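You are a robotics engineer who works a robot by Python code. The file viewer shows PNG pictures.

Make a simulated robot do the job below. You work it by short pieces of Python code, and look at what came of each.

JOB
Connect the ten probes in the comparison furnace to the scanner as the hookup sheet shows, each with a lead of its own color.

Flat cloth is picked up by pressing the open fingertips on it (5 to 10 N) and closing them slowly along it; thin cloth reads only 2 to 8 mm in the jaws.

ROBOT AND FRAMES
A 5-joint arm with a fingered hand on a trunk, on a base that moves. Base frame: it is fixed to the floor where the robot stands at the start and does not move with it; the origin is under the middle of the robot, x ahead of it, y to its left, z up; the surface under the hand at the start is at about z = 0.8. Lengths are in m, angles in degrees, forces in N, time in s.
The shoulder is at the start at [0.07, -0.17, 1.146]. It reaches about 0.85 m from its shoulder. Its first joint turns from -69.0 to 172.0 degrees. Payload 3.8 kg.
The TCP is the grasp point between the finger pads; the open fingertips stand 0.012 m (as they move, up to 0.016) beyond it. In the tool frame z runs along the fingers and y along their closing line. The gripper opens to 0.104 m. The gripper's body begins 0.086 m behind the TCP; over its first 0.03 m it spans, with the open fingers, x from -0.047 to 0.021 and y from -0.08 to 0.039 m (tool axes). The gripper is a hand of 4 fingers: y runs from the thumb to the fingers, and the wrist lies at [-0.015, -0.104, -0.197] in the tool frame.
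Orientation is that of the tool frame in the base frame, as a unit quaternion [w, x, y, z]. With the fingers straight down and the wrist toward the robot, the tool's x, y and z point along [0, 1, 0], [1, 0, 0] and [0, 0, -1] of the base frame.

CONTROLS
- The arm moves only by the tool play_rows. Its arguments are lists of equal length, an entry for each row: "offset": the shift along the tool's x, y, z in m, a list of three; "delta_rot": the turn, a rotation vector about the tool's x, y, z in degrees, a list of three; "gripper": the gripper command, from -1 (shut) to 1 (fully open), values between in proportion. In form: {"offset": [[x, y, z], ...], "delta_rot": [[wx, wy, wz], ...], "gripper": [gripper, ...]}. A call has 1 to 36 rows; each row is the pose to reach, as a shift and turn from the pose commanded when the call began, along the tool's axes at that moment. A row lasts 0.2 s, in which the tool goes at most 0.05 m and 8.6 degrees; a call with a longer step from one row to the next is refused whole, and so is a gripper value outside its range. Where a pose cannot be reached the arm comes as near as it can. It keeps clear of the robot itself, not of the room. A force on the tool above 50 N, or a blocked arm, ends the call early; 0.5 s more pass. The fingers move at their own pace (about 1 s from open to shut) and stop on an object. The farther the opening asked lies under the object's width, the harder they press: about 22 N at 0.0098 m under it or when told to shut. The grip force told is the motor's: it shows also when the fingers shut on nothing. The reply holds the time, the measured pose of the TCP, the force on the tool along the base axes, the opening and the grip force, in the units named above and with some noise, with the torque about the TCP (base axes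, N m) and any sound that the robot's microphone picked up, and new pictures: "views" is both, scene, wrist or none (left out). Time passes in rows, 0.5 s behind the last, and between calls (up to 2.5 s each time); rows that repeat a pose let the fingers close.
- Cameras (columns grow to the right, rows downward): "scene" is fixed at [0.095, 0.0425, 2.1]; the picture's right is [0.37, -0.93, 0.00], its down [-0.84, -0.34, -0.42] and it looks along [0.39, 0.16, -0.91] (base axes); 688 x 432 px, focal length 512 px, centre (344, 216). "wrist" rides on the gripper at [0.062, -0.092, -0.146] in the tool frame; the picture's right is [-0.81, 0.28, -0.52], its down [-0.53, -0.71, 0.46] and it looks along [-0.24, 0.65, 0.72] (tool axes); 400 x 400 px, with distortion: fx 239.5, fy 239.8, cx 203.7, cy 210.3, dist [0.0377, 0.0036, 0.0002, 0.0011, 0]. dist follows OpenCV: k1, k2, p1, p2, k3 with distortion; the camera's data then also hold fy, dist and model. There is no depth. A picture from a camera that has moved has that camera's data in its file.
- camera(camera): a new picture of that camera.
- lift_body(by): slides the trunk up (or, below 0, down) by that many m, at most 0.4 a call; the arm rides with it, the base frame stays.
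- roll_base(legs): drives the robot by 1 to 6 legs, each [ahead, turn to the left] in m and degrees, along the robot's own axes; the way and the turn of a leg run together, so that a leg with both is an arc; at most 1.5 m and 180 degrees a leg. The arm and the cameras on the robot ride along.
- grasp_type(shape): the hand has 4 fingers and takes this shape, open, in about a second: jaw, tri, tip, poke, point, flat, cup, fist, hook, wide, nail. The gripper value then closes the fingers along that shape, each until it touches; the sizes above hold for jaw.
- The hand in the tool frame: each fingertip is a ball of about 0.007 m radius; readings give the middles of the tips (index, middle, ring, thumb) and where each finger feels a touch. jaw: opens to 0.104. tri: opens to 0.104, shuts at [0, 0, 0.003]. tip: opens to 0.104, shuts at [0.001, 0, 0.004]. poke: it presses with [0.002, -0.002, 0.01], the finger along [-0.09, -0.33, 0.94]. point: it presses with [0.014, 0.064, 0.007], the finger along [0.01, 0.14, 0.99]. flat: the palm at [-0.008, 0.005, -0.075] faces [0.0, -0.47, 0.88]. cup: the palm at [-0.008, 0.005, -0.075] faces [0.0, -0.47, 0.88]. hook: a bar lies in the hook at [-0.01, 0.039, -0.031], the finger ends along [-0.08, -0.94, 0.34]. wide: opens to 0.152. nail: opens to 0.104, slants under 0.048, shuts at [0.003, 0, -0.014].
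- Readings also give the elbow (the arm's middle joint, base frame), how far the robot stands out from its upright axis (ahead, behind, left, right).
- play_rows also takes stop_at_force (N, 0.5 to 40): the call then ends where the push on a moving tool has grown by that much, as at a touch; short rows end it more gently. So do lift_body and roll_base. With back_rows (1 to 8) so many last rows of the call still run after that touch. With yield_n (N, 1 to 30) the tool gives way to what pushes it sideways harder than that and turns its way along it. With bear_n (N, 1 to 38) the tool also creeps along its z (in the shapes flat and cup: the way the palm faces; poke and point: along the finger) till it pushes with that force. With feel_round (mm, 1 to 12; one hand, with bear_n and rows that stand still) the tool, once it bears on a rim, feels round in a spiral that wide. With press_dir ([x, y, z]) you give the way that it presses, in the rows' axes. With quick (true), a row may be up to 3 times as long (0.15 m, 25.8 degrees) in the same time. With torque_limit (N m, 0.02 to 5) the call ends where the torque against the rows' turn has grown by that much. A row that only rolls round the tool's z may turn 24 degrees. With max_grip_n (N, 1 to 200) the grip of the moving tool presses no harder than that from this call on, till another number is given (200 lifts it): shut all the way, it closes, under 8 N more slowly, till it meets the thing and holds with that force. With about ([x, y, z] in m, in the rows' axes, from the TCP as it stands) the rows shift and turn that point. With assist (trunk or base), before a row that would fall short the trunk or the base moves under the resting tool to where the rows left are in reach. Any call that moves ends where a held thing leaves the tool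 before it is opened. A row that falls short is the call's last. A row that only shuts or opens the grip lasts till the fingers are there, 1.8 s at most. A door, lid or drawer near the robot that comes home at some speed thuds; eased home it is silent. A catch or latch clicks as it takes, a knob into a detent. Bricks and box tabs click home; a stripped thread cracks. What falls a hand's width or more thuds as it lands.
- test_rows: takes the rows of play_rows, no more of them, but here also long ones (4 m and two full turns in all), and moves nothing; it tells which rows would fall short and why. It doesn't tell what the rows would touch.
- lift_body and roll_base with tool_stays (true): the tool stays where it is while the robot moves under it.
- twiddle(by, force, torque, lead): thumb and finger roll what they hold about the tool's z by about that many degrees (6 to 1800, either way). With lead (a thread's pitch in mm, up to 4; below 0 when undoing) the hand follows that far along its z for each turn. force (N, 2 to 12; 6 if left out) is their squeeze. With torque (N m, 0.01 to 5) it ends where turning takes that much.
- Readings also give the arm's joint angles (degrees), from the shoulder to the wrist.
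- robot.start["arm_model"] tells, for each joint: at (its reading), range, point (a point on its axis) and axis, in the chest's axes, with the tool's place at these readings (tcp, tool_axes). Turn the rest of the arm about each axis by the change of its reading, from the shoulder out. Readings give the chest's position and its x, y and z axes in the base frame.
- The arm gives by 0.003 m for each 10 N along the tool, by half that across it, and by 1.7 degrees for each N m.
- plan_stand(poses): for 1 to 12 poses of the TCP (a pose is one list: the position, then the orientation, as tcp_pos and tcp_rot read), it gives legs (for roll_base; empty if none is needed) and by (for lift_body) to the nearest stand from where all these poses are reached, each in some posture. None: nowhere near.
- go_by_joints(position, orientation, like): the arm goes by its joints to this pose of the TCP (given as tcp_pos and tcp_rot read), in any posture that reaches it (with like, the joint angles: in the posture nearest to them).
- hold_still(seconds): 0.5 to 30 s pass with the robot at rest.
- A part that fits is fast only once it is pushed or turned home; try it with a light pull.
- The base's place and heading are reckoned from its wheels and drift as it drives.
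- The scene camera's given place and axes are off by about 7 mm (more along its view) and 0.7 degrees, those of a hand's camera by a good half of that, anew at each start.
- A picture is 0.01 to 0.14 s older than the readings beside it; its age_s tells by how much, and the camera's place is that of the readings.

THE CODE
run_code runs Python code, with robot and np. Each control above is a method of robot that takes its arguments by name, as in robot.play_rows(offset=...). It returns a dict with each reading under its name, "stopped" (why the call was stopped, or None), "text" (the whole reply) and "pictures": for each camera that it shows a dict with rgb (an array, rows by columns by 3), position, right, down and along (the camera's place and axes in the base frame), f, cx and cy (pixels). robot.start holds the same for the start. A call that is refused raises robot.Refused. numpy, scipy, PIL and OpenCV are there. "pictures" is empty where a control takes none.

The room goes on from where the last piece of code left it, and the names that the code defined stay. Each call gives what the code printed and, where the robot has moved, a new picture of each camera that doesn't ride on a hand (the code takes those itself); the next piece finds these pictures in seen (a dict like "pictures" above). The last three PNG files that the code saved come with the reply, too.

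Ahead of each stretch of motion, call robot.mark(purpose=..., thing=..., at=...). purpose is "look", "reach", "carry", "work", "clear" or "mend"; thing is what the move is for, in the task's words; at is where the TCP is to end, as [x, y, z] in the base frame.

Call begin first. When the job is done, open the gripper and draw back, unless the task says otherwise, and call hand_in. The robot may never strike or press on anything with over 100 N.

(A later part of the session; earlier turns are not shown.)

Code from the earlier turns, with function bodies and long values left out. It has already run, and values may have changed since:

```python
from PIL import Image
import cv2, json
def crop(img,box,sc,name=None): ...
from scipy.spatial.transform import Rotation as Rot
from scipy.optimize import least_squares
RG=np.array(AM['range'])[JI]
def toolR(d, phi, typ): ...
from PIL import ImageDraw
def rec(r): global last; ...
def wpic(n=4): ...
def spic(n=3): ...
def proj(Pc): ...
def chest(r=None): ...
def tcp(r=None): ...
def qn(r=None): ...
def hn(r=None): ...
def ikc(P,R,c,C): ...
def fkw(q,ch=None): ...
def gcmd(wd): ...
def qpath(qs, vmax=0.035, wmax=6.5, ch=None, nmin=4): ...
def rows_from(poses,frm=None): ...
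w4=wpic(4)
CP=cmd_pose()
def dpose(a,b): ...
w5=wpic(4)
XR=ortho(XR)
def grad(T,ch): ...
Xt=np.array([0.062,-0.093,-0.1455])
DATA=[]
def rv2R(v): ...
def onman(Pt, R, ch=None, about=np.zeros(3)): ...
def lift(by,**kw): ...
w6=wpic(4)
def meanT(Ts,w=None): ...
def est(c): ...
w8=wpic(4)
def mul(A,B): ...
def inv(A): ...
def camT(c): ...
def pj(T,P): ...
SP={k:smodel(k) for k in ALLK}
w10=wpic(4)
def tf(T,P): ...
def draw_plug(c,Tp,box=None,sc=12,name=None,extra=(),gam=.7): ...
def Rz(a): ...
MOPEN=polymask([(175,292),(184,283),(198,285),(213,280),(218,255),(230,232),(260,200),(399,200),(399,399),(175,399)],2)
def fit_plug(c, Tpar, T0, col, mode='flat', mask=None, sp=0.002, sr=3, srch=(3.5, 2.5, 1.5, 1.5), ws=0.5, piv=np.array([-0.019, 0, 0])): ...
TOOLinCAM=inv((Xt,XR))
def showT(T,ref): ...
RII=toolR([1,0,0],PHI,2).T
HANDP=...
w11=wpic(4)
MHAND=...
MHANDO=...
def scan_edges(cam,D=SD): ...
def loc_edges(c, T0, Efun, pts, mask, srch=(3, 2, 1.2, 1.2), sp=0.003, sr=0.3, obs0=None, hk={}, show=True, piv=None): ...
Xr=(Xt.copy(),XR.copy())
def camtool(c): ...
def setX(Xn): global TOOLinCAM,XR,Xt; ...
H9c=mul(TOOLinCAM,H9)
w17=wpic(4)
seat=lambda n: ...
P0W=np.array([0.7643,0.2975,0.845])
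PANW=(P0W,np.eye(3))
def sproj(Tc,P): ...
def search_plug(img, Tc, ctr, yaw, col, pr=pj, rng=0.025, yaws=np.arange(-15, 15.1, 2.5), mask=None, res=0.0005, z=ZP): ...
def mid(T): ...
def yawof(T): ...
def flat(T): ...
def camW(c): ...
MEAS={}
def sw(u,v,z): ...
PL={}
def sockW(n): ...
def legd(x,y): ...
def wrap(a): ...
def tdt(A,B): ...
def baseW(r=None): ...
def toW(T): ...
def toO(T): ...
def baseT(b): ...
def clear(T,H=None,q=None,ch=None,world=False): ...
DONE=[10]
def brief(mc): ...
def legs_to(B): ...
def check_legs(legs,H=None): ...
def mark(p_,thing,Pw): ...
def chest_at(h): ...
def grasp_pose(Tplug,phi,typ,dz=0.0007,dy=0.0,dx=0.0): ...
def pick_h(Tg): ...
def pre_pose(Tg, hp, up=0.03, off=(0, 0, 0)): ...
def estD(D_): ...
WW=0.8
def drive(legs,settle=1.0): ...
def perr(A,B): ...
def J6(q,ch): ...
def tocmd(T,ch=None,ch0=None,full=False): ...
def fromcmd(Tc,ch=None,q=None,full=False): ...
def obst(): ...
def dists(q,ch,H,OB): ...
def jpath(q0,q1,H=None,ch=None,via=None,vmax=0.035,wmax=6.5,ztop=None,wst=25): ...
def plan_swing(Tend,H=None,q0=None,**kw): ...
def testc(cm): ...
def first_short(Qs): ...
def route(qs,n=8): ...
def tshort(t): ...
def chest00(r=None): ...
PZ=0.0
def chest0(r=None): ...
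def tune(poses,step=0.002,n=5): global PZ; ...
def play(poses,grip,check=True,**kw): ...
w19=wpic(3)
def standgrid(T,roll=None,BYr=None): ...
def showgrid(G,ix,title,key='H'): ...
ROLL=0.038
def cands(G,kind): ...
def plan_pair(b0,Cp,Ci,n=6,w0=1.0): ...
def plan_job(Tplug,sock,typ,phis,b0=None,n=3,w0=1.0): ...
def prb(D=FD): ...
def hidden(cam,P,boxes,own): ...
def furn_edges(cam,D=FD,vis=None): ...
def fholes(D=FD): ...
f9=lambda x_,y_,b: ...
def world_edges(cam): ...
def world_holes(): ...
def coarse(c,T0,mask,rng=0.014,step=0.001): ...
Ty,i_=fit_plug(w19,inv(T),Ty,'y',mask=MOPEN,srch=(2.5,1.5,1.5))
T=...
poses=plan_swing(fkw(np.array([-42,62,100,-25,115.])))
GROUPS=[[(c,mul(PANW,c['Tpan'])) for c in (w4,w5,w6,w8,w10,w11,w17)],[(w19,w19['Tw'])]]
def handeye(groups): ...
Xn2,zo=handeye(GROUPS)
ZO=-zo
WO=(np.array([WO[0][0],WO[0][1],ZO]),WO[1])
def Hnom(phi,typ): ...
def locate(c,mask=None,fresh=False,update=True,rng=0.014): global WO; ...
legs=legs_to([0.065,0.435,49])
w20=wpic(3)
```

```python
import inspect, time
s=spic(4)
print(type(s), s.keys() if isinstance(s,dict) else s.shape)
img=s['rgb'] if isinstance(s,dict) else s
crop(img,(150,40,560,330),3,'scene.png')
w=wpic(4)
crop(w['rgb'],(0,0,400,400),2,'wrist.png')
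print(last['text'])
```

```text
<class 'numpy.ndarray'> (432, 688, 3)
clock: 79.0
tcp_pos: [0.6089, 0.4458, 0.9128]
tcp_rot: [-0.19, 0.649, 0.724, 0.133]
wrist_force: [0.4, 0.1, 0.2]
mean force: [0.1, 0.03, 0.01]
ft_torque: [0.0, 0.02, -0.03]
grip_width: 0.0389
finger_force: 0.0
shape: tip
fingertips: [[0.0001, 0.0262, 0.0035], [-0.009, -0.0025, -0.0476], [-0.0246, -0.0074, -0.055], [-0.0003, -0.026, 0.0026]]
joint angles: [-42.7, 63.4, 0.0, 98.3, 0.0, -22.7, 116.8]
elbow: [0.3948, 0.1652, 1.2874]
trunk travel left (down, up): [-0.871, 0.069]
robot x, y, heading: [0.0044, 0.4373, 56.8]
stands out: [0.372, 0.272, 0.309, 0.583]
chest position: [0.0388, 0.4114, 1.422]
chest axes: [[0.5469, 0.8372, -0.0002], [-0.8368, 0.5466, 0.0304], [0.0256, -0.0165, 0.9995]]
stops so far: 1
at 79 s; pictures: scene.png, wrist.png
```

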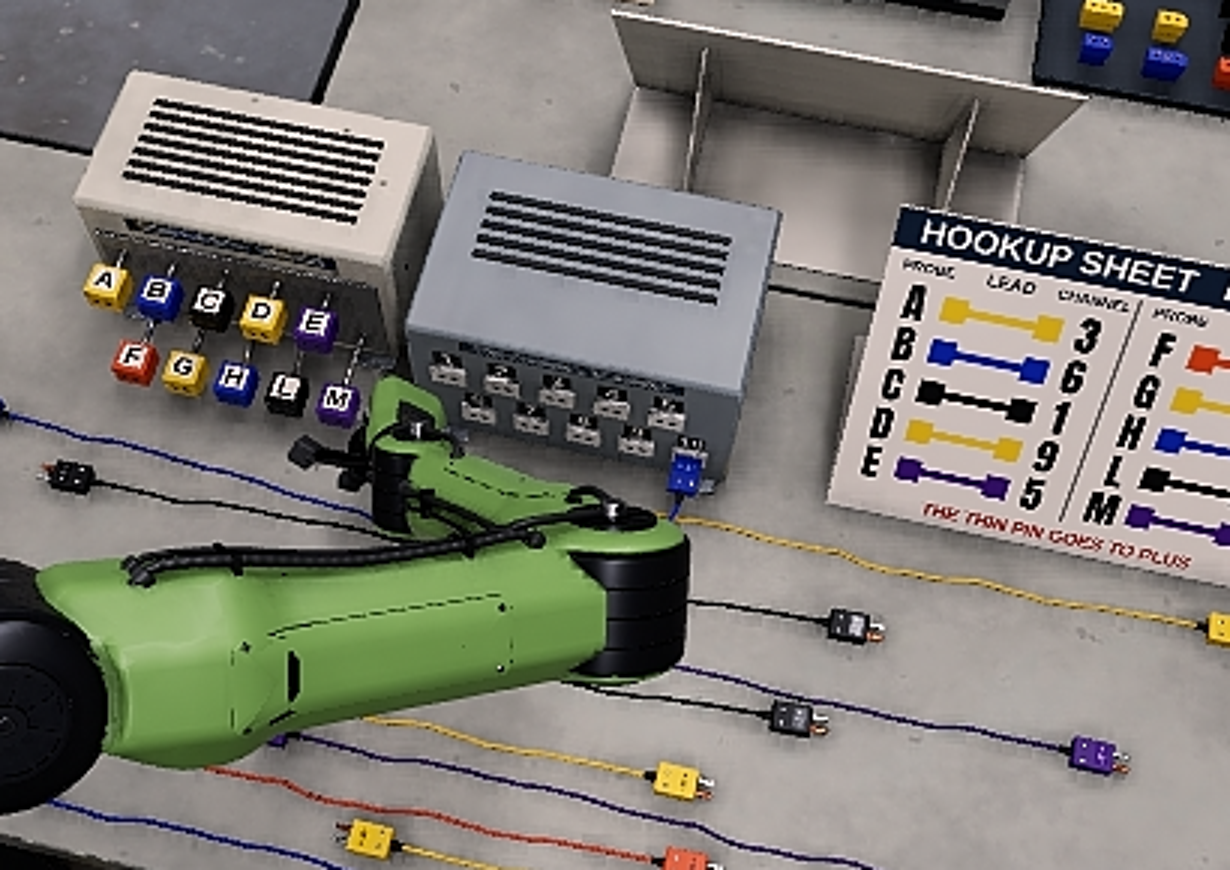

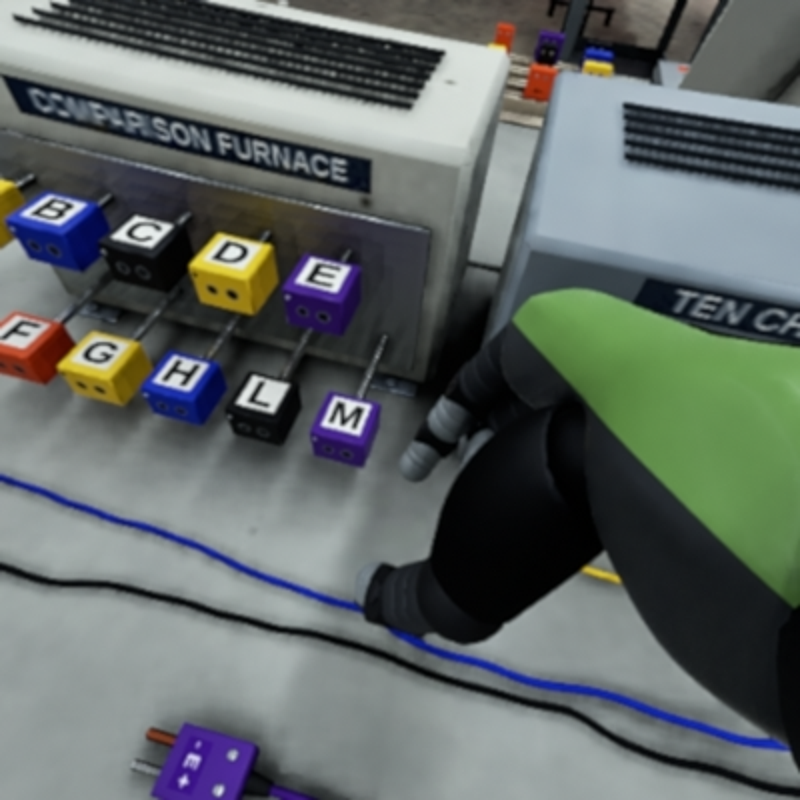

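```python
print(PL['y1L'], tf(PL['y1L'],[-0.017,0,0]))
print(HANDP.round(3))
for phi in (18,22,26,30):
    Tg=grasp_pose(PL['y1L'],phi,1,dy=0.005,dz=0.001); sol=pick_h(Tg); print(phi,sol, toW(Tg)[0])
    for h,q in sol: print('   ',brief(clear(Tg,None,q,chest_at(h))))
```

```text
(array([0.7165, 0.318 , 0.8064]), array([[-0.0066, -1.    ,  0.    ],
       [ 1.    , -0.0066,  0.    ],
       [ 0.    ,  0.    ,  1.    ]])) [0.7166 0.301  0.8064]
[[ 0.     0.02   0.004  0.008]
 [ 0.    -0.02   0.003  0.009]
 [ 0.004  0.04  -0.03   0.011]
 [ 0.006  0.035 -0.07   0.014]
 [-0.011  0.025 -0.022  0.01 ]
 [-0.028  0.025 -0.028  0.01 ]
 [-0.033  0.025 -0.07   0.014]
 [-0.03  -0.02  -0.1    0.02 ]
 [ 0.    -0.035 -0.03   0.013]
 [ 0.005 -0.04  -0.07   0.02 ]
 [ 0.064 -0.1   -0.155  0.028]
 [-0.015 -0.104 -0.197  0.06 ]]
18 [(np.float64(0.173), array([-45.7,  70.6,  89.7, -18.3, 116.7]))] [0.7116 0.293  0.8155]
    {'table': (0.004, 1), 'scan': (0.002, 2)}
22 [(np.float64(0.184), array([-42.5,  66.1,  85.4, -12.3, 113.9]))] [0.7116 0.293  0.8155]
    {'table': (0.004, 1), 'scan': (0.002, 2)}
26 [(np.float64(0.192), array([-40.1,  62.8,  81.2,  -6.2, 112.5]))] [0.7116 0.293  0.8155]
    {'table': (0.004, 1), 'scan': (0.002, 2)}
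30 [(np.float64(0.199), array([-37.7,  59.8,  76.8,   0.1, 111.5]))] [0.7116 0.293  0.8155]
    {'table': (0.004, 1), 'scan': (0.002, 2)}
at 79 s; pictures: none, as the robot has not moved
```

```python
PHI=24; TYP=1
Tg=grasp_pose(PL['y1L'],PHI,TYP,dy=0.004,dz=0.001); sol=pick_h(Tg); hp=sol[0][0]; print(sol)
Tpre=pre_pose(Tg,hp,up=0.028,off=(-0.014,0,0))
poses=plan_swing(Tpre)
print('lift by',hp-hn())
q=ikc(*Tpre,*chest())[0]
for h in np.linspace(hn(),hp,6): print(round(h,3),toW(fkw(q,chest_at(h)))[0],brief(clear(fkw(q,chest_at(h)),None,q,chest_at(h))))
```

```text
[(np.float64(0.187), array([-41.4,  64.6,  83.4,  -9.2, 113.4]))]
pre: turn [-5.02  9.33 -0.55] q [-58.  85.  91. -13. 137.] clear {'table': (0.029, 0), 'scan': (0.006, 3)}
rows 5 q0 [-43.  63.  99. -24. 116.] q1 [-58.  85.  91. -13. 137.] qmin [-58.  65.  91. -23. 118.] qmax [-44.  85.  98. -13. 137.] clear {'scan': (0.009, 2, 4)}
  path [[0.67, 0.349, 0.916], [0.678, 0.333, 0.921], [0.681, 0.309, 0.924], [0.693, 0.296, 0.927], [0.701, 0.291, 0.929], [0.701, 0.291, 0.929]]
   would fall short: row 5 (row 5: the arm can't take that pose from this posture; short by 0.009 m and 1.0 degrees; no clear posture reaches the last pose from here; it does with the tool turned by [15.0, 2.0, -2.0] degrees about the base axes; with assist the robot looks for a place from which the rows are in reach)
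lift by -0.08600000000000002
0.273 [0.7006 0.2912 0.9295] {'scan': (0.009, 2)}
0.256 [0.7002 0.2916 0.9123] {'scan': (0.005, 3)}
0.239 [0.6998 0.2919 0.8951] {'scan': (0.005, 3)}
0.221 [0.6994 0.2923 0.8779] {'scan': (0.005, 3)}
0.204 [0.699  0.2926 0.8607] {'table': (0.046, 0), 'scan': (0.006, 3)}
0.187 [0.6986 0.293  0.8435] {'table': (0.029, 0), 'scan': (0.006, 3)}
at 79 s; pictures: scene
```

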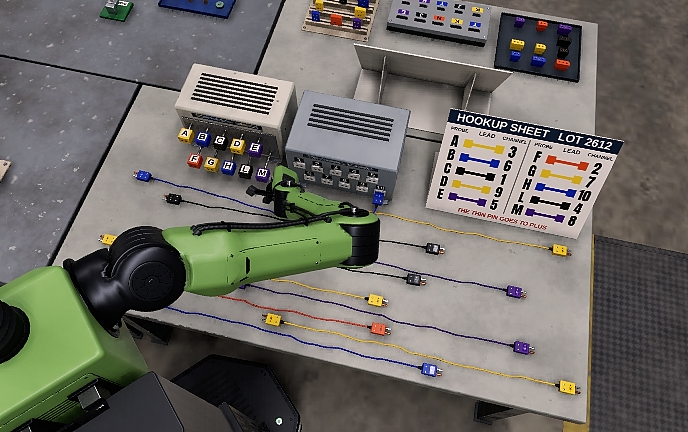

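```python
PHI=27; TYP=1
Tg=grasp_pose(PL['y1L'],PHI,TYP,dy=0.004,dz=0.001); sol=pick_h(Tg); hp=sol[0][0]-0.004; print(sol)
print(grad(Tg,chest_at(hp)))
for off in [(-0.02,0.006,0),(-0.02,0,0),(-0.02,-0.008,0)]:
    Tpre=pre_pose(Tg,hp,up=0.028,off=off)
Tg2=onman(Tg[0],Tg[1],chest_at(hp)); print(dpose(Tg2,Tg))
```

```text
[(np.float64(0.193), array([-39.5,  62.2,  80.1,  -4.6, 112.4]))]
(np.float64(-0.7858897529867611), array([ 192.3258,  101.8878, -181.5569]), array([-17.1234,  66.5801,  20.7626]))
pre: turn [-4.35  9.9   0.8 ] q [-55.  81.  90.  -9. 135.] clear {'table': (0.028, 0), 'scan': (0.011, 3)}
pre: turn [-4.74 11.49  0.81] q [-57.  83.  89.  -7. 137.] clear {'table': (0.028, 0), 'scan': (0.01, 3)}
pre: turn [-4.68 13.81  0.87] q [-59.  85.  87.  -4. 140.] clear {'table': (0.027, 0), 'scan': (0.007, 3)}
(array([0., 0., 0.]), array([-0.15,  0.58,  0.18]))
at 79 s; pictures: none, as the robot has not moved
```

```python
def topview(c,Tc,x0,x1,y0,y1,res=0.0005,z=0.802,name='top.png',pr=None,pts=(),grid=0.05,gam=.8):
    # table seen from above: up = +X', left = +Y'
    pr=pr or pj; img=c['rgb'] if isinstance(c,dict) else c
    X,Y=np.meshgrid(np.arange(x1,x0,-res),np.arange(y1,y0,-res),indexing='ij'); P=np.stack([X,Y,0*X+z],-1)
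    uv=pr(Tc,P).astype(np.float32); o=cv2.remap(np.asarray(img,np.float32),uv[...,0],uv[...,1],cv2.INTER_CUBIC,borderValue=0)
    o[((P-Tc[0])@Tc[1])[...,2]<0.02]=0
    im=Image.fromarray((255*(np.clip(o,0,255)/255)**gam).astype(np.uint8)); d=ImageDraw.Draw(im)
    for x in np.arange(np.ceil(x0/grid)*grid,x1,grid):
        d.text((2,(x1-x)/res-5),'%.2f'%x,fill=(255,0,0))
        for y in np.arange(np.ceil(y0/grid)*grid,y1,grid):
            u,v=(y1-y)/res,(x1-x)/res; d.line([u-3,v,u+3,v],fill=(255,0,0)); d.line([u,v-3,u,v+3],fill=(255,0,0))
    for y in np.arange(np.ceil(y0/grid)*grid,y1,grid): d.text(((y1-y)/res-10,im.height-12),'%.2f'%y,fill=(255,0,0))
    for p_ in pts:
        u,v=(y1-p_[1])/res,(x1-p_[0])/res; r_=(p_[2] if len(p_)>2 and p_[2]<.1 else .002)/res; d.ellipse([u-r_,v-r_,u+r_,v+r_],outline=(0,255,0))
    if name: im.save(name)
    return im
c=wpic(4); Tc=locate(c,update=False)
TgW=toW(Tg); tips=[np.r_[tf(TgW,t)[:2],.007] for t in ([0,.026,.0035],[0,-.026,.0026])]
topview(c,Tc,0.55,0.8,0.15,0.5,pts=tips+[tf(PL['y1L'],[a,b,0])[:2] for a in(0,-.034) for b in(.0127,-.0127)],name='a.png')
```

```text
{'ne': 254, 'holes': ['D+', 'D-', 'G+', 'G-'], 'mad': 0.14, 'shift': array([-0. , -0. ,  0.2]), 'rot': array([-0.12,  0.16, -0.  ]), 'sd': array([0.23, 0.11, 0.21])}
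at 79 s; pictures: a.png
```

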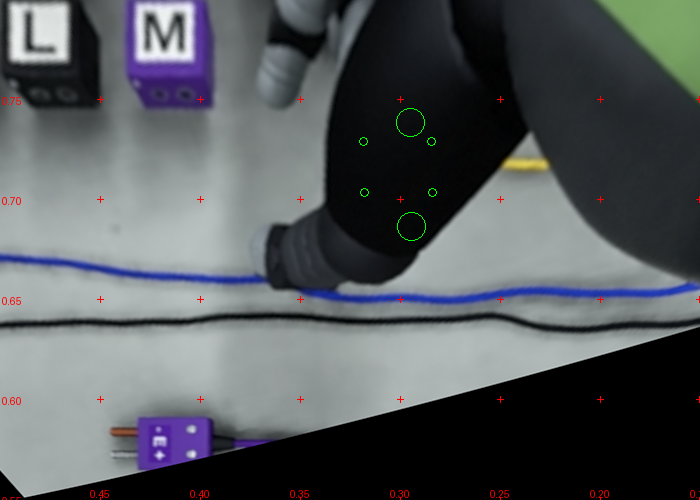

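```python
res=0.00025
Yg,Zg=np.meshgrid(np.arange(-0.08,0.08,res),np.arange(-0.10,0.03,res))
P=np.stack([0*Yg+0.003+np.clip(-Zg,0,1)*0.05,Yg,Zg],-1); uv=proj(tf(TOOLinCAM,P.reshape(-1,3))).reshape(*Yg.shape,2).astype(np.float32)
o=cv2.remap(c['rgb'].astype(np.float32),uv[...,0],uv[...,1],cv2.INTER_CUBIC)
im=Image.fromarray((255*(np.clip(o,0,255)/255)**.55).astype(np.uint8)); d=ImageDraw.Draw(im)
for y in np.arange(-0.08,0.081,0.01):
    for z in np.arange(-0.1,0.031,0.01):
        u,v=(y+.08)/res,(z+.1)/res; d.ellipse([u-1,v-1,u+1,v+1],fill=(255,0,0))
    d.text(((y+.08)/res-8,505),'%d'%round(y*1000),fill=(255,0,0))
for h_ in HANDP:
    u,v=(h_[1]+.08)/res,(h_[2]+.1)/res; r_=h_[3]/res; d.ellipse([u-r_,v-r_,u+r_,v+r_],outline=(255,255,0))
im.save('a.png')
```

```text
at 79 s; pictures: a.png
```

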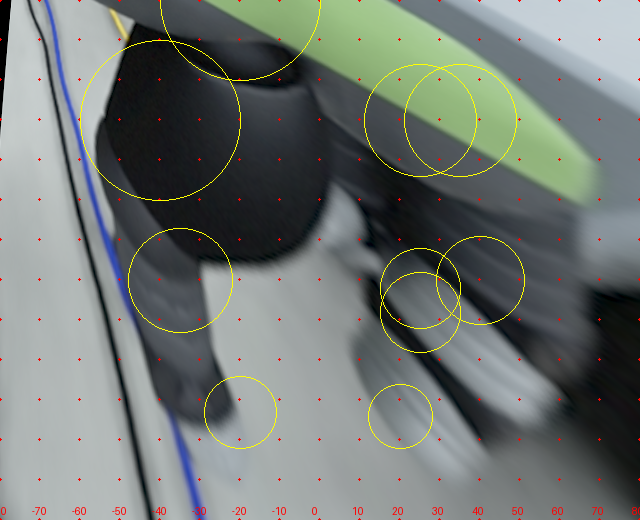

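```python
def vis_plug(Ttool_w,Tplug,mask=None):
    mask=MHANDO if mask is None else mask
    Tc=mul(Ttool_w,(Xt,XR)); g=np.array([[x,y,.0064] for x in np.linspace(-.034,0,8) for y in np.linspace(-.0127,.0127,6)]); uv=pj(Tc,tf(Tplug,g)).round().astype(int)
    ok=(uv>=0).all(1)&(uv<400).all(1); v=np.zeros(len(g),bool); v[ok]=~mask[uv[ok,1],uv[ok,0]]
    return round(v.mean(),2),uv.mean(0).round()
for up in (0.08,0.06,0.04,0.03,0.02,0.015,0.01,0):
    T=toW(Tg); print(up,vis_plug((T[0]+[-0.006,0,up],T[1]),PL['y1L']))
im=c['rgb'].copy(); im[MHANDO]=im[MHANDO]*.5+[100,0,0]; crop(im,(0,0,400,400),2,'a.png')
```

```text
0.08 (np.float64(0.29), array([192., 286.]))
0.06 (np.float64(0.56), array([193., 278.]))
0.04 (np.float64(0.75), array([194., 268.]))
0.03 (np.float64(0.81), array([195., 263.]))
0.02 (np.float64(0.81), array([196., 257.]))
0.015 (np.float64(0.81), array([196., 254.]))
0.01 (np.float64(0.75), array([196., 251.]))
0 (np.float64(0.65), array([197., 244.]))
at 79 s; pictures: a.png
```

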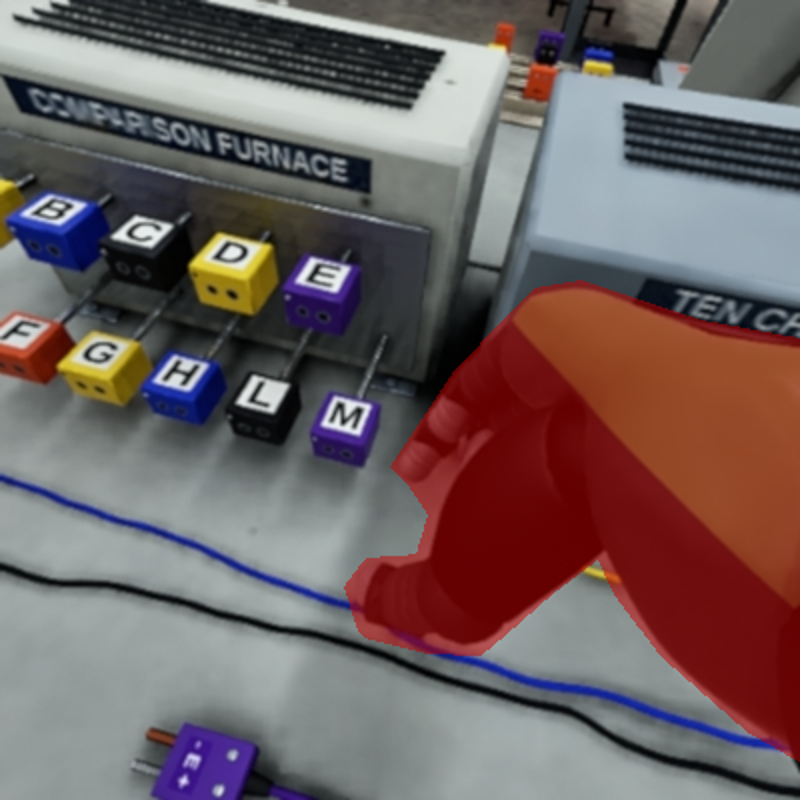

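```python
PHI=25; TYP=1; NAME='y1L'; COL='y'
Tg=grasp_pose(PL[NAME],PHI,TYP,dy=0.004,dz=0.001); Tb=(Tg[0]+inv(WO)[1]@[-0.007,0,0.02],Tg[1]); sol=pick_h(Tb); hp,q=sol[0]; print(sol)
Tpre=fkw(ikc(*onman(*Tb,chest_at(hp)),*chest_at(hp))[0]); poses=plan_swing(Tpre); print(hp-hn())
q=ikc(*Tpre,*chest())[0]
for h in np.linspace(hn(),hp,4): print(round(h,3),toW(fkw(q,chest_at(h)))[0],brief(clear(fkw(q,chest_at(h)),None,q,chest_at(h))))
mark('reach','left plug of the yellow lead',toW(Tg)[0])
r=play(poses,gcmd(0.040))
if not r['stopped']:
    r=lift(hp-hn(),stop_at_force=6)
c=wpic(4); Tc=locate(c); crop(c['rgb'],(0,0,400,400),2,'a.png')
```

```text
[(np.float64(0.218), array([-40. ,  61.6,  82. ,  -7.8, 110.8]))]
rows 5 q0 [-43.  63.  99. -24. 116.] q1 [-40.  62.  82.  -8. 111.] qmin [-42.  62.  82. -22. 111.] qmax [-40.  63.  97.  -8. 116.] clear {'scan': (0.006, 2, 4)}
  path [[0.672, 0.349, 0.913], [0.682, 0.334, 0.907], [0.681, 0.309, 0.89], [0.698, 0.297, 0.89], [0.707, 0.292, 0.89], [0.707, 0.292, 0.89]]
   every row is in reach
-0.05500000000000002
0.273 [0.7069 0.2919 0.8905] {'scan': (0.006, 2)}
0.255 [0.7065 0.2923 0.8722] {'scan': (0.007, 2)}
0.236 [0.706  0.2926 0.8538] {'table': (0.042, 1), 'scan': (0.007, 2)}
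0.218 [0.7056 0.293  0.8355] {'table': (0.024, 1), 'scan': (0.008, 2)}
{'clock': 80.4, 'grip_width': 0.0407, 'finger_force': 0.0, 'wrist_force': [0.1, 0.4, 0.2], 'ft_torque': [-0.01, 0.0, 0.01]} tcp [0.7156 0.2806 0.8876] q [-40.2  62.4  81.1  -6.7 111.6] h0.273
    joints allow a turn about the tool's z of : [0.0, -10.0]
    stops so far : 1
  real [0.7162 0.2805 0.8864] tilt [ 0.0229 -0.0203] res0 0.00 err [ 0.005  -0.004  -0.0017] [ 0.02 -0.03  0.02]
{'clock': 84.3, 'grip_width': 0.0407, 'finger_force': 0.1, 'wrist_force': [0.2, 0.4, -0.8], 'ft_torque': [0.0, 0.01, -0.02]} tcp [0.7143 0.2821 0.8329] q [-39.2  61.1  80.3  -6.5 110.1] h0.218
    stops so far : 1
  real [0.7139 0.2806 0.8335] tilt [ 0.0226 -0.0203] res0 -0.83 err [-0.0023  0.0002  0.0021] [ 0.06 -0.44 -0.27]
{'ne': 156, 'holes': ['1+', '1-'], 'mad': 0.21, 'shift': array([ 0.4, -2.2,  0.4]), 'rot': array([0.15, 0.61, 0.59]), 'sd': array([0.15, 0.06, 0.09])}
  WO change at hand [ 0.4 -2.2  0.4] yaw 0.59
at 84 s; pictures: scene, a.png
```

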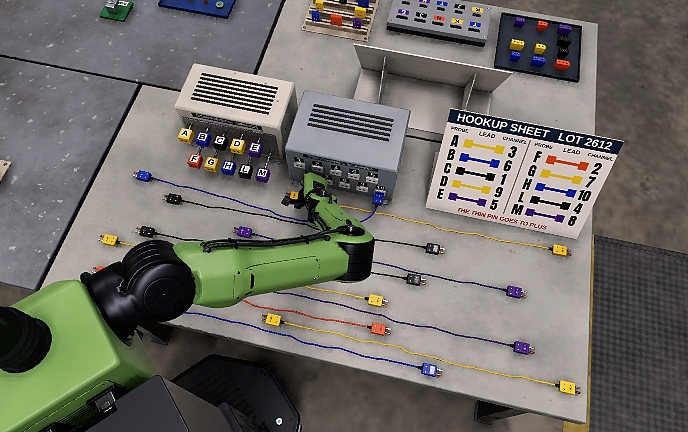

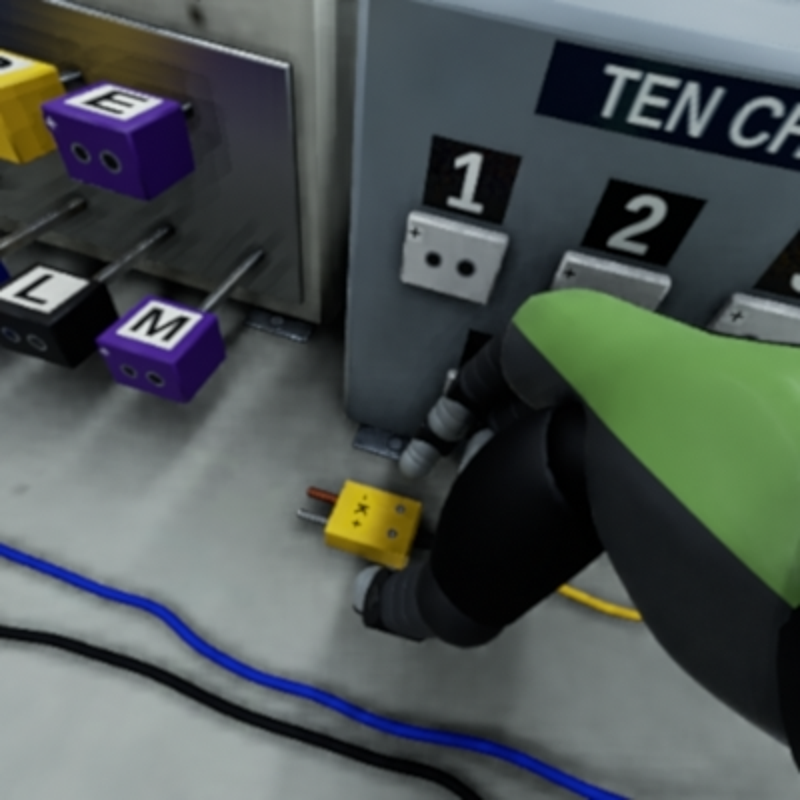

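```python
def find_plug(c,name,col,mask=None,rng=0.015,show='a.png',Tc=None):
    mask=MHANDO if mask is None else mask; Tc=c['Tw'] if Tc is None else Tc
    T0,sc=search_plug(c['rgb'],Tc,tf(PL[name],[-.017,0,0]),yawof(PL[name]),col,rng=rng,mask=mask)
    T,info=fit_plug(c,inv(Tc),T0,col,'flat',mask)
    print(name,'score %.2f'%sc,'mid',tf(T,[-.017,0,0]),'yaw %.1f'%yawof(T),'moved',((tf(T,[-.017,0,0])-tf(PL[name],[-.017,0,0]))*1000).round(1),{k:info[k] for k in('n','ns','rms')})
    if show: draw_plug(c,mul(inv(Tc),T),sc=8,name=show)
    return T
PL[NAME]=find_plug(c,NAME,COL)
Tnow=mul(c['Tw'],TOOLinCAM); print('tool W',Tnow[0],'reading',toW(est(c))[0])
Tg=grasp_pose(PL[NAME],PHI,TYP,dy=0.004,dz=0.001); print('to go',dpose(toW(Tg),Tnow), pick_h(Tg), hn())
print('fromcmd vs real',dpose(fromcmd(CP),est(c)),'cmd vs real',dpose(CP,est(c)))
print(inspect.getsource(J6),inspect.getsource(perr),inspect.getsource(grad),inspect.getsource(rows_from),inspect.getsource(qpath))
```

```text
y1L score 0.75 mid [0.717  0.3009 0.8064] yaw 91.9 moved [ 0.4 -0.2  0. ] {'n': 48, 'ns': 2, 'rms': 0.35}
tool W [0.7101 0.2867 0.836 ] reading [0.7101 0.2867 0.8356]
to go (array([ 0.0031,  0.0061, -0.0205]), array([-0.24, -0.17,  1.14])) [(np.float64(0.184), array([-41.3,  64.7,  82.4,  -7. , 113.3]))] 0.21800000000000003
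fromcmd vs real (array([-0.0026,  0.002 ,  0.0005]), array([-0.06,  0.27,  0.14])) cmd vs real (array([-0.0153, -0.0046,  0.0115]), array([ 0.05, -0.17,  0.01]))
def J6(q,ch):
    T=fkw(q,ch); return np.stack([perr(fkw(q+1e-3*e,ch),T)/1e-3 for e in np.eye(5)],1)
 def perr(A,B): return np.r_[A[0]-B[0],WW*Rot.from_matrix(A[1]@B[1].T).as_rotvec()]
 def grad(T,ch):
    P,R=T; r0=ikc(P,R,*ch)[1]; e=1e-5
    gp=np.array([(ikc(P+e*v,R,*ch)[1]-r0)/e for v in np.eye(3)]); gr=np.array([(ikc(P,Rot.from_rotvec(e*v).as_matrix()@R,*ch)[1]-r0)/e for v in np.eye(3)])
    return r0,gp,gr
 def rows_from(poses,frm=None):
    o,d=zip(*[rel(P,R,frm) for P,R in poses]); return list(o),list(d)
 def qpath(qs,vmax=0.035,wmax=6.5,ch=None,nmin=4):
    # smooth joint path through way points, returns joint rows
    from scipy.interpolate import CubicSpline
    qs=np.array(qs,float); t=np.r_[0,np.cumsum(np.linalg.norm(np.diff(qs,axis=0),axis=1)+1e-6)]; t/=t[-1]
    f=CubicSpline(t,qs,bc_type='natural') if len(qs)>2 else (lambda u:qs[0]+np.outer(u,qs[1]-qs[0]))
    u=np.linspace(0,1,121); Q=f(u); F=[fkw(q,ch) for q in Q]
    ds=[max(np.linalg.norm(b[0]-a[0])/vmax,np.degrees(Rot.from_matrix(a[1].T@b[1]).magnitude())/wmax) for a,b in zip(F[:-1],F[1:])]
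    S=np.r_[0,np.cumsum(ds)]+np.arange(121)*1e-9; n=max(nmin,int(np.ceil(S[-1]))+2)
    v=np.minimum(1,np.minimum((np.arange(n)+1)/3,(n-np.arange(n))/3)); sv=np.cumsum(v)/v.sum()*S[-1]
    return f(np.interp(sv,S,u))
at 84 s; pictures: a.png
```

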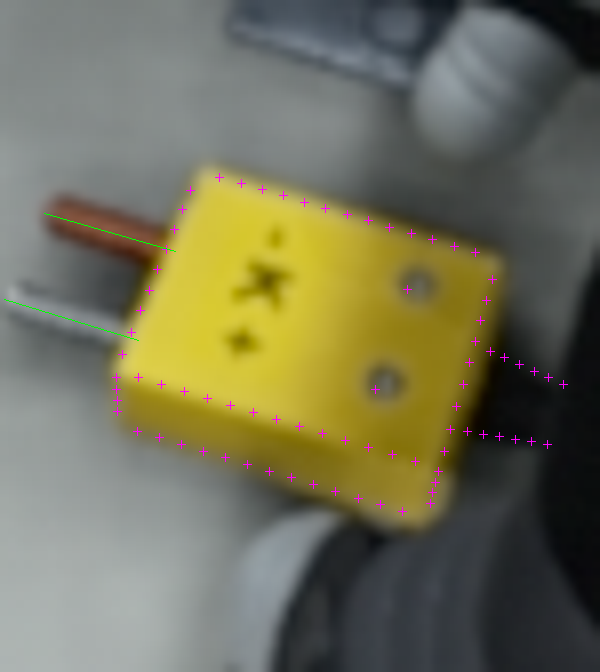

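```python
def virt(c,Tw):
    # world tool pose -> the frame in which the commands act, as seen from picture c
    return mul(mul(fromcmd(CP),inv(mul(c['Tw'],TOOLinCAM))),Tw)
def interp(T0,T1,u):
    rv=Rot.from_matrix(T1[1]@T0[1].T).as_rotvec(); return T0[0]+u*(T1[0]-T0[0]),rv2R(u*rv)@T0[1]
def line(T1,n,T0=None,about=np.zeros(3),ease=True):
    T0=fromcmd(CP) if T0 is None else T0; v=np.minimum(1,np.minimum((np.arange(n)+1)/2,(n-np.arange(n))/2)) if ease else np.ones(n); out=[]
    for u in np.cumsum(v)/v.sum():
        T=interp(T0,T1,u); out.append(onman(tf(T0,about)*(1-u)+tf(T1,about)*u,T[1],about=about))
    return out
Tgv=virt(c,toW(Tg)); up=chest()[1][:,2]
for d_ in (0.0205,0.024,0.028,0.034):
    T1=onman(Tgv[0]+up*d_,Tgv[1]); print(d_,dpose(T1,Tgv)[1],dpose(T1,fromcmd(CP)))
```

```text
0.0205 [ 0.26 -1.06 -0.32] (array([ 0.0038,  0.0055, -0.    ]), array([ 0.  , -1.22,  0.81]))
0.024 [ 0.18 -0.68 -0.2 ] (array([0.0038, 0.0055, 0.0035]), array([-0.08, -0.85,  0.94]))
0.028 [ 0.06 -0.23 -0.06] (array([0.0039, 0.0054, 0.0075]), array([-0.19, -0.39,  1.07]))
0.034 [-0.16  0.53  0.13] (array([0.0041, 0.0053, 0.0135]), array([-0.4 ,  0.37,  1.27]))
at 84 s; pictures: none, as the robot has not moved
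```

```python
T1=onman(Tgv[0]+up*0.0205,Tgv[1]); r=play(line(T1,2),gcmd(0.040))
c=wpic(2); Tpc=mul(inv(camT(c)),toO(PL[NAME]))
Tpt,info=fit_plug(c,mul(TOOLinCAM,inv(toW(est(c)))),PL[NAME],COL,'flat',MHANDO)
print('plug shift in W',((tf(Tpt,[-.017,0,0])-tf(PL[NAME],[-.017,0,0]))*1000).round(1),info['rms'],'to go',dpose(toW(grasp_pose(Tpt,PHI,TYP,dy=0.004,dz=0.001)),toW(est(c))))
d_=dpose(toW(grasp_pose(Tpt,PHI,TYP,dy=0.004,dz=0.001)),toW(est(c)))[0]
if abs(d_[0]+0.0005)<0.002 and abs(d_[1])<0.003:
    r=lift(d_[2],stop_at_force=5); c=wpic(4); crop(c['rgb'],(130,150,290,330),5,'a.png')
```

```text
{'clock': 85.1, 'grip_width': 0.0407, 'finger_force': 0.1, 'wrist_force': [0.3, 0.0, 0.7], 'ft_torque': [0.01, 0.0, 0.0]} tcp [0.719  0.2861 0.8314] q [-38.3  61.   80.4  -6.6 108.6] h0.218
    joints allow a turn about the tool's z of : [0.0, -10.0]
    stops so far : 1
  real [0.7178 0.2864 0.8305] tilt [ 0.0231 -0.0202] res0 -0.01 err [ 0.0025 -0.0025 -0.0031] [-0.11 -0.06  0.03]
plug shift in W [ 0.  -1.4  0. ] 0.28 to go (array([-0.0013, -0.0004, -0.0182]), array([0.09, 1.49, 0.27]))
{'clock': 86.7, 'grip_width': 0.0407, 'finger_force': 0.1, 'wrist_force': [-0.2, -0.5, -0.4], 'ft_torque': [-0.04, -0.01, 0.02]} tcp [0.7193 0.2894 0.8155] q [-37.6  60.1  79.8  -6.3 107.7] h0.200
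    stops so far : 1
  real [0.7189 0.2865 0.8142] tilt [ 0.0228 -0.0204] res0 -0.78 err [0.0012 0.0001 0.0019] [ 0.07 -0.37 -0.23]
at 87 s; pictures: scene, a.png
```

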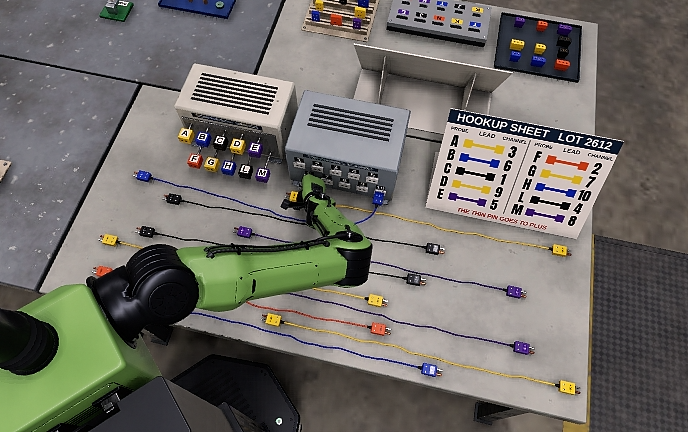

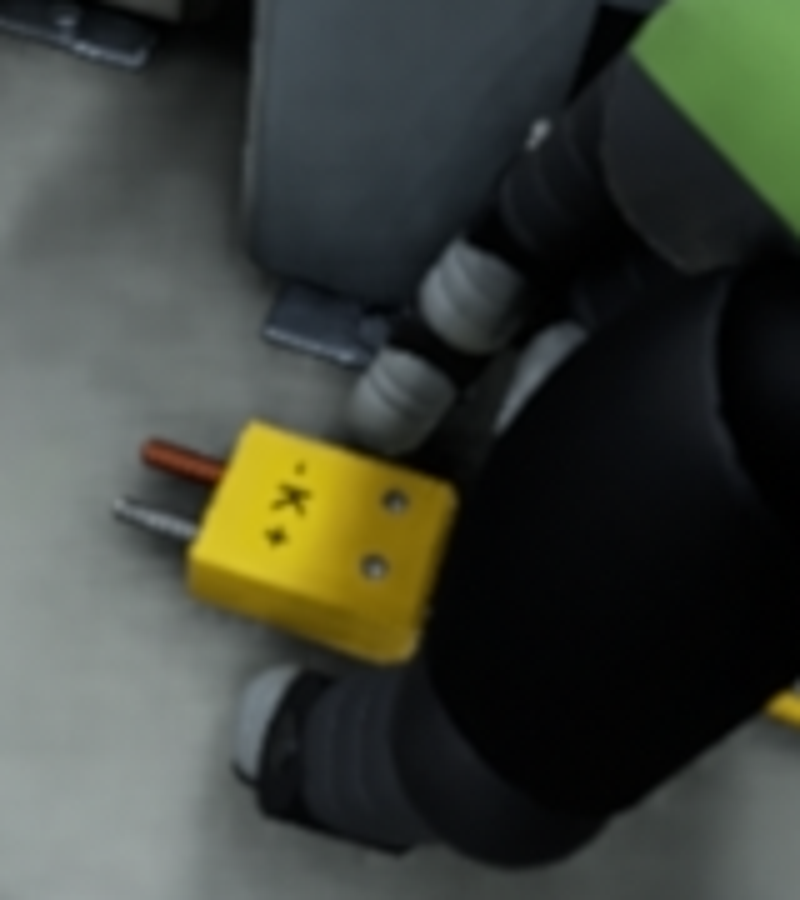

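```python
Tc=locate(c); Tp=find_plug(c,NAME,COL,show=None); Tnow=mul(Tc,TOOLinCAM)
print('tool W',Tnow[0],'to go',dpose(toW(grasp_pose(Tp,PHI,TYP,dy=0.004,dz=0.001)),Tnow),'fromcmd vs real',dpose(fromcmd(CP),est(c)))
```

```text
{'ne': 137, 'holes': ['1+', '1-', '2+', '2-'], 'mad': 0.25, 'shift': array([-0.6, -0.4,  0.7]), 'rot': array([0.12, 0.65, 0.18]), 'sd': array([0.18, 0.05, 0.1 ])}
  WO change at hand [-0.6 -0.4  0.7] yaw 0.18
y1L score 0.67 mid [0.7169 0.3008 0.8064] yaw 90.8 moved [-0.1 -0.1  0. ] {'n': 42, 'ns': 2, 'rms': 0.35}
tool W [0.7145 0.293  0.8176] to go (array([-0.0015, -0.0003, -0.0021]), array([-0.17,  1.1 , -0.95])) fromcmd vs real (array([-0.0023,  0.0024,  0.0001]), array([0.03, 0.23, 0.09]))
at 87 s; pictures: none, as the robot has not moved
```

```python
print('WW',WW,'PZ',PZ,len(DATA))
for D in DATA:
    r_=D['read']; T=meanT([camtool(D['cam']),tcp(r_)]); ch=chest(r_); q=qn(r_)
    Tv=fromcmd(D['cmd'],ch,q); e=dpose(T,Tv); g=dpose(D['cmd'],T); nv=np.linalg.svd(J6(q,ch))[0][:,5]
    print('%.1f'%r_['clock'],q.round(0),'res0 %.2f'%ikc(*D['cmd'],*chest0(r_))[1],'cmd-real',(g[0]*1000).round(1),g[1],'| real-model',(e[0]*1000).round(1),e[1],'nv',nv.round(2))
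```

```text
WW 0.8 PZ 0.0 23
30.2 [ -18.   49.  108. -106.   62.] res0 -0.20 cmd-real [-4.2  7.8 -6.1] [-0.08 -0.36  0.24] | real-model [ 0.7  0.6 -0.9] [-0.19  0.06 -0.23] nv [-0.27  0.66 -0.55 -0.29 -0.32  0.01]
30.9 [ -16.   49.  105. -104.   60.] res0 -0.15 cmd-real [-3.6  8.5 -6.2] [-0.02 -0.28  0.24] | real-model [ 0.6 -0.6 -0.4] [-0.24 -0.   -0.23] nv [-0.24  0.66 -0.55 -0.3  -0.33  0.  ]
32.4 [ -16.   49.  105. -103.   60.] res0 -0.16 cmd-real [-4.1  6.  -6.4] [-0.14 -0.23  0.13] | real-model [1.2 1.5 0. ] [-0.11 -0.04 -0.13] nv [-0.24  0.66 -0.55 -0.3  -0.33  0.  ]
34.8 [ -15.   49.  104. -103.   60.] res0 -0.17 cmd-real [-4.1  7.  -5.4] [-0.15 -0.35  0.18] | real-model [ 1.2  0.7 -1. ] [-0.1   0.07 -0.18] nv [-0.24  0.66 -0.55 -0.3  -0.33  0.  ]
37.3 [ -15.   49.  105. -104.   60.] res0 -0.27 cmd-real [-4.4  6.8 -6.5] [-0.02 -0.04 -0.06] | real-model [ 1.9 -0.3  1.2] [-0.18 -0.19  0.06] nv [-0.24  0.67 -0.55 -0.3  -0.33  0.  ]
40.7 [ -15.   49.  105. -104.   60.] res0 -0.22 cmd-real [-4.2  8.9 -5.9] [-0.07 -0.28 -0.01] | real-model [ 1.3 -1.4 -0.3] [-0.17  0.01  0.01] nv [-0.25  0.66 -0.55 -0.3  -0.33  0.  ]
44.6 [-37.  54.  80.  -2.  12.] res0 -0.18 cmd-real [-9.  -7.   9.8] [ 0.36 -0.58 -0.34] | real-model [-0.2 -2.1  0.1] [-0.1   0.18  0.18] nv [-0.52 -0.51  0.57  0.2  -0.3  -0.12]
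47.7 [-33.  52.  74.   1.   8.] res0 0.33 cmd-real [-8.8 -5.9 10.1] [-0.21 -0.33 -0.11] | real-model [ 0.1 -0.9 -2.2] [ 0.41 -0.02 -0.04] nv [-0.59 -0.45  0.54  0.19 -0.32 -0.14]
49.4 [-32.  52.  73.   1.   7.] res0 0.29 cmd-real [-7.7 -6.1  7.4] [-0.03 -0.4  -0.34] | real-model [-0.9 -0.3 -0.1] [0.22 0.05 0.19] nv [-0.6  -0.45  0.52  0.18 -0.33 -0.14]
50.4 [-32.  52.  74.   1.   7.] res0 -0.30 cmd-real [-8.6 -7.4 10.2] [ 0.1  -0.69 -0.17] | real-model [-2.  -0.5 -0.9] [ 0.14  0.27 -0.  ] nv [-0.6  -0.45  0.53  0.19 -0.33 -0.14]
51.5 [-32.  52.  73.   1.   7.] res0 -0.29 cmd-real [-7.2 -7.5  9.8] [ 0.08 -0.83 -0.23] | real-model [-3.7 -0.4 -0.5] [0.15 0.41 0.05] nv [-0.6  -0.45  0.53  0.18 -0.32 -0.14]
52.6 [-32.  52.  72.   2.   7.] res0 -0.27 cmd-real [-6.8 -5.7 10.2] [ 0.08 -0.78 -0.23] | real-model [-3.7 -1.8 -1.5] [0.14 0.38 0.06] nv [-0.61 -0.44  0.52  0.18 -0.33 -0.14]
55.5 [-48.  69.  94. -14.  26.] res0 -0.67 cmd-real [-4.8 -6.2  8.4] [ 0.37 -0.1  -0.04] | real-model [ 0.8 -1.3  0.1] [-0.19 -0.03  0.04] nv [-0.33 -0.6   0.68  0.21 -0.15  0.01]
62.0 [-48.  68.  97. -17.  25.] res0 0.71 cmd-real [ -4.5 -11.4  11.4] [-0.75 -0.51 -0.71] | real-model [-1.4  2.9 -2. ] [0.96 0.31 0.73] nv [-0.41 -0.57  0.66  0.19 -0.19  0.01]
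63.0 [-48.  69.  97. -17.  25.] res0 0.54 cmd-real [-8.4 -9.  10.6] [-0.65 -0.59 -0.82] | real-model [ 2.  -0.2 -0.4] [0.88 0.37 0.84] nv [-0.41 -0.57  0.67  0.18 -0.18  0.01]
65.7 [-49.  70.  96. -17.  26.] res0 -0.10 cmd-real [-8.8 -5.7 10.6] [-0.17 -0.39 -0.09] | real-model [ 2.5 -1.  -2. ] [0.33 0.2  0.11] nv [-0.48 -0.5   0.67  0.16 -0.2   0.02]
70.0 [-48.  69.  60.  24. 119.] res0 0.22 cmd-real [-27.3   8.6  26.2] [-0.16 -0.32 -0.33] | real-model [ 3.2 -6.1  1.6] [-0.   -0.18  0.01] nv [ 0.64 -0.08 -0.73  0.07  0.18  0.12]
71.9 [-42.  62. 100. -24. 115.] res0 -0.08 cmd-real [-9.1 -6.2  5.9] [-0.19 -0.27 -0.04] | real-model [ 1.6 -1.2  0.2] [ 0.32 -0.04 -0.01] nv [-0.57 -0.56  0.47  0.14 -0.33 -0.05]
79.0 [-43.  63.  98. -23. 117.] res0 -0.74 cmd-real [-8.9 -3.6  5.1] [ 0.09 -0.3  -0.12] | real-model [ 2.8 -2.8  0.3] [0.03 0.05 0.08] nv [-0.55 -0.57  0.51  0.15 -0.31 -0.04]
80.4 [-40.  62.  81.  -7. 112.] res0 0.00 cmd-real [-16.   -2.6  11.5] [ 0.05 -0.44 -0.1 ] | real-model [ 3.  -4.5  0.1] [ 0.07  0.   -0.02] nv [-0.66 -0.34  0.59  0.08 -0.31 -0.09]
84.3 [-39.  61.  80.  -6. 110.] res0 -0.83 cmd-real [-15.4  -4.6  11.5] [ 0.05 -0.17  0.03] | real-model [ 2.6 -2.1 -0.4] [ 0.06 -0.27 -0.15] nv [-0.67 -0.33  0.57  0.08 -0.32 -0.09]
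85.1 [-38.  61.  80.  -7. 109.] res0 -0.01 cmd-real [-14.3  -2.9  11.7] [ 0.26 -0.29 -0.13] | real-model [ 1.6 -3.7 -1.2] [-0.15 -0.15  0.  ] nv [-0.67 -0.34  0.56  0.08 -0.32 -0.1 ]
86.7 [-38.  60.  80.  -6. 108.] res0 -0.78 cmd-real [-16.4  -4.6  11. ] [ 0.19 -0.26 -0.04] | real-model [ 2.4 -2.6  0.4] [-0.07 -0.23 -0.11] nv [-0.68 -0.33  0.55  0.08 -0.33 -0.1 ]
at 87 s; pictures: none, as the robot has not moved
```

```python
T0=fromcmd(CP); T1=onman(T0[0]+[-0.0005,0,-0.0012],T0[1])
r=play([T1,T1,T1],[gcmd(0.036),gcmd(0.028),-1],stop_at_force=8); print(r['fingertips'])
c=wpic(6); Tc=locate(c,MHAND); Tp=find_plug(c,NAME,COL,mask=MHAND); Tnow=mul(Tc,TOOLinCAM)
H=mul(inv(Tnow),Tp); Hn=Hnom(PHI,TYP); print('tool',Tnow[0],'H',showT(H,Hn[1]),'nominal',showT(Hn,Hn[1]))
```

```text
{'clock': 88.4, 'grip_width': 0.0237, 'finger_force': 18.6, 'wrist_force': [0.3, 0.2, 1.3], 'mean force': [0.08, 0.06, 0.82], 'ft_torque': [0.02, 0.02, -0.01]} tcp [0.7187 0.2883 0.8133] q [-37.9  60.7  80.1  -6.5 108.3] h0.200
    touch : [[0.0016, 0.0115, 0.0027], None, None, [0.0001, -0.013, 0.0038]]
    joints allow a turn about the tool's z of : [0.0, -10.0]
    stops so far : 1
  real [0.7185 0.2877 0.8127] tilt [ 0.0225 -0.0203] res0 -0.22 err [ 0.0023 -0.0028 -0.0006] [-0.15 -0.02 -0.01]
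[[0.0035, 0.0154, 0.0043], [-0.0081, -0.0027, -0.0544], [-0.0248, -0.0057, -0.0614], [0.0003, -0.0179, 0.0018]]
{'ne': 142, 'holes': ['1+', '1-', '2+', '2-'], 'mad': 0.26, 'shift': array([0.2, 0.8, 0.5]), 'rot': array([ 0.1 ,  0.73, -0.05]), 'sd': array([0.17, 0.05, 0.1 ])}
  WO change at hand [0.2 0.8 0.5] yaw -0.05
y1L score 0.56 mid [0.7135 0.3006 0.8064] yaw 92.9 moved [-3.5 -0.2  0. ] {'n': 30, 'ns': 2, 'rms': 0.35}
tool [0.7143 0.2935 0.8156] H ('tips', array([ 0.0315, -0.0014,  0.025 ]), 'mid', array([ 0.0007, -0.0007,  0.0105]), 'rot(roll,pitch,yaw)', array([0.95, 0.12, 1.1 ])) nominal ('tips', array([0.0328, 0.    , 0.0242]), 'mid', array([0.002 , 0.    , 0.0099]), 'rot(roll,pitch,yaw)', array([0., 0., 0.]))
at 89 s; pictures: scene, a.png
```

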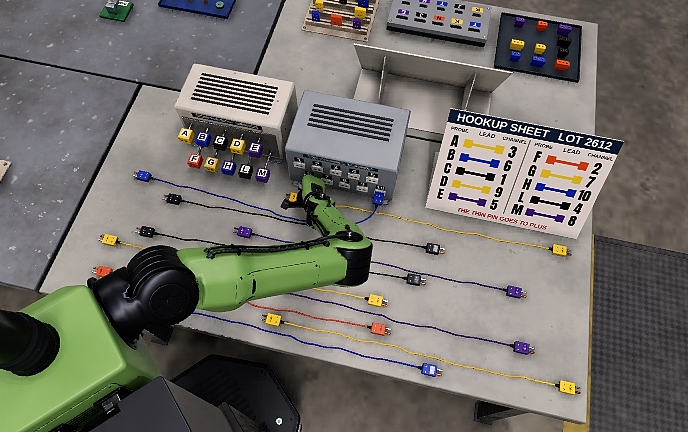

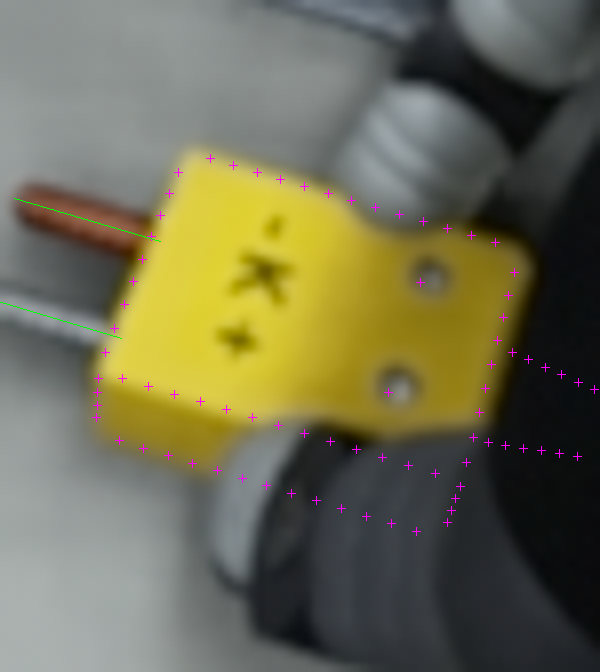

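```python
def chestB(B,h,roll):
    C0=Rz(B[2]); C=C0@rv2R([roll,0,0]); b=np.array([B[0],B[1],0])
    return (b+(1.1495+h)*C[:,2]+[0,0,0],C),(b+[0,0,1.1458+h],C0)
def stand_eval(T,B,roll=None):
    # T world tool pose; returns h,q,q0,gap for base B
    roll=ROLL if roll is None else roll; hs=np.arange(0.0,0.3401,0.004); C=Rz(B[2])@rv2R([roll,0,0]); c=np.array([B[0],B[1],0])+(1.1495+hs)[:,None]*C[:,2]
    q,res=ikc(T[0],T[1],c,C); ok=(q>RG[:,0]+1).all(-1)&(q<RG[:,1]-1).all(-1); j=np.nonzero((res[:-1]*res[1:]<=0)&ok[:-1]&ok[1:])[0]
    if not len(j): return None
    j=j[-1]; u=res[j]/(res[j]-res[j+1]); h=hs[j]+u*.004; ch,ch0=chestB(B,h,roll); Tc_,qp,e=tocmd(T,ch,ch0,True)
    return dict(h=h,q=q[j]*(1-u)+q[j+1]*u,q0=qp,M=np.linalg.norm(Tc_[0]-T[0]),Dx=grad(T,ch)[1][0]*.01,Sl=(res[j+1]-res[j])/.4)
def fmt(B,e): return '%s h%.3f M%.0f q%s q0%s Dx%.1f Sl%.1f'%(np.round(B,3).tolist(),e['h'],e['M']*1e3,e['q'].round(0).astype(int),e['q0'].round(0).astype(int),e['Dx'],e['Sl'])
def ins_T(sock,H,gap=0.004): S=sockW(sock); return mul((S[0]-[gap,0,0],S[1]),inv(H))
def plan_ins(H,sock,n=4):
    b0=baseW(); T=ins_T(sock,H); Ci=cands(standgrid(T),'ins'); tt,t1,d,t2=tdt(b0[None],Ci['B'])
    c_=Ci['c']+tt*.5+np.abs(d)*25+6*(np.abs(d)>.012)
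    for j in np.argsort(c_)[:n]: print('%.0f'%c_[j],'legs %.0f %.2f %.0f'%(t1[j],d[j],t2[j]),fmt(Ci['B'][j],stand_eval(T,Ci['B'][j])))
    print('turn in place from',b0)
    for a in np.arange(np.round(b0[2]/4)*4-120,b0[2]+121,4):
        B=np.r_[b0[:2],a]; e=stand_eval(T,B)
        if e and e['h']>.12 and e['q'][1]<78: print('  ',fmt(B,e))
print('ROLL',ROLL, chest()[0], chestB(baseW(),hn(),0.0304)[0][0], tf(WO,chest()[0]))
plan_ins(H,'G')
```

```text
ROLL 0.038 [0.0996 0.4024 1.3455] [0.0965 0.4007 1.3489] [0.0936 0.3994 1.3479]
48 legs 15 -0.06 16 [0.04, 0.375, 80.0] h0.264 M1 q[   7   36   61 -101  165] q0[ 13  37  46 -91 160] Dx-0.1 Sl-1.1
57 legs 37 -0.08 -3 [0.06, 0.35, 82.5] h0.273 M1 q[   7   35   60 -101  167] q0[ 14  36  45 -91 163] Dx0.0 Sl-1.1
60 legs -17 -0.05 46 [0.02, 0.4, 77.5] h0.254 M2 q[   7   38   62 -100  162] q0[ 13  38  47 -90 158] Dx-0.2 Sl-1.1
61 legs 33 0.10 -12 [0.08, 0.525, 70.0] h0.276 M13 q[ -11   35   82 -102  167] q0[ -6  35  70 -94 164] Dx0.5 Sl-1.3
turn in place from [ 0.0657  0.4278 48.7052]
   [0.066, 0.428, 76.0] h0.262 M8 q[  -1   35   74 -105  166] q0[  5  35  61 -96 163] Dx0.3 Sl-1.1
   [0.066, 0.428, 80.0] h0.323 M0 q[  0  33  59 -92 170] q0[  7  34  42 -82 165] Dx0.2 Sl-1.2
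at 89 s; pictures: none, as the robot has not moved
```

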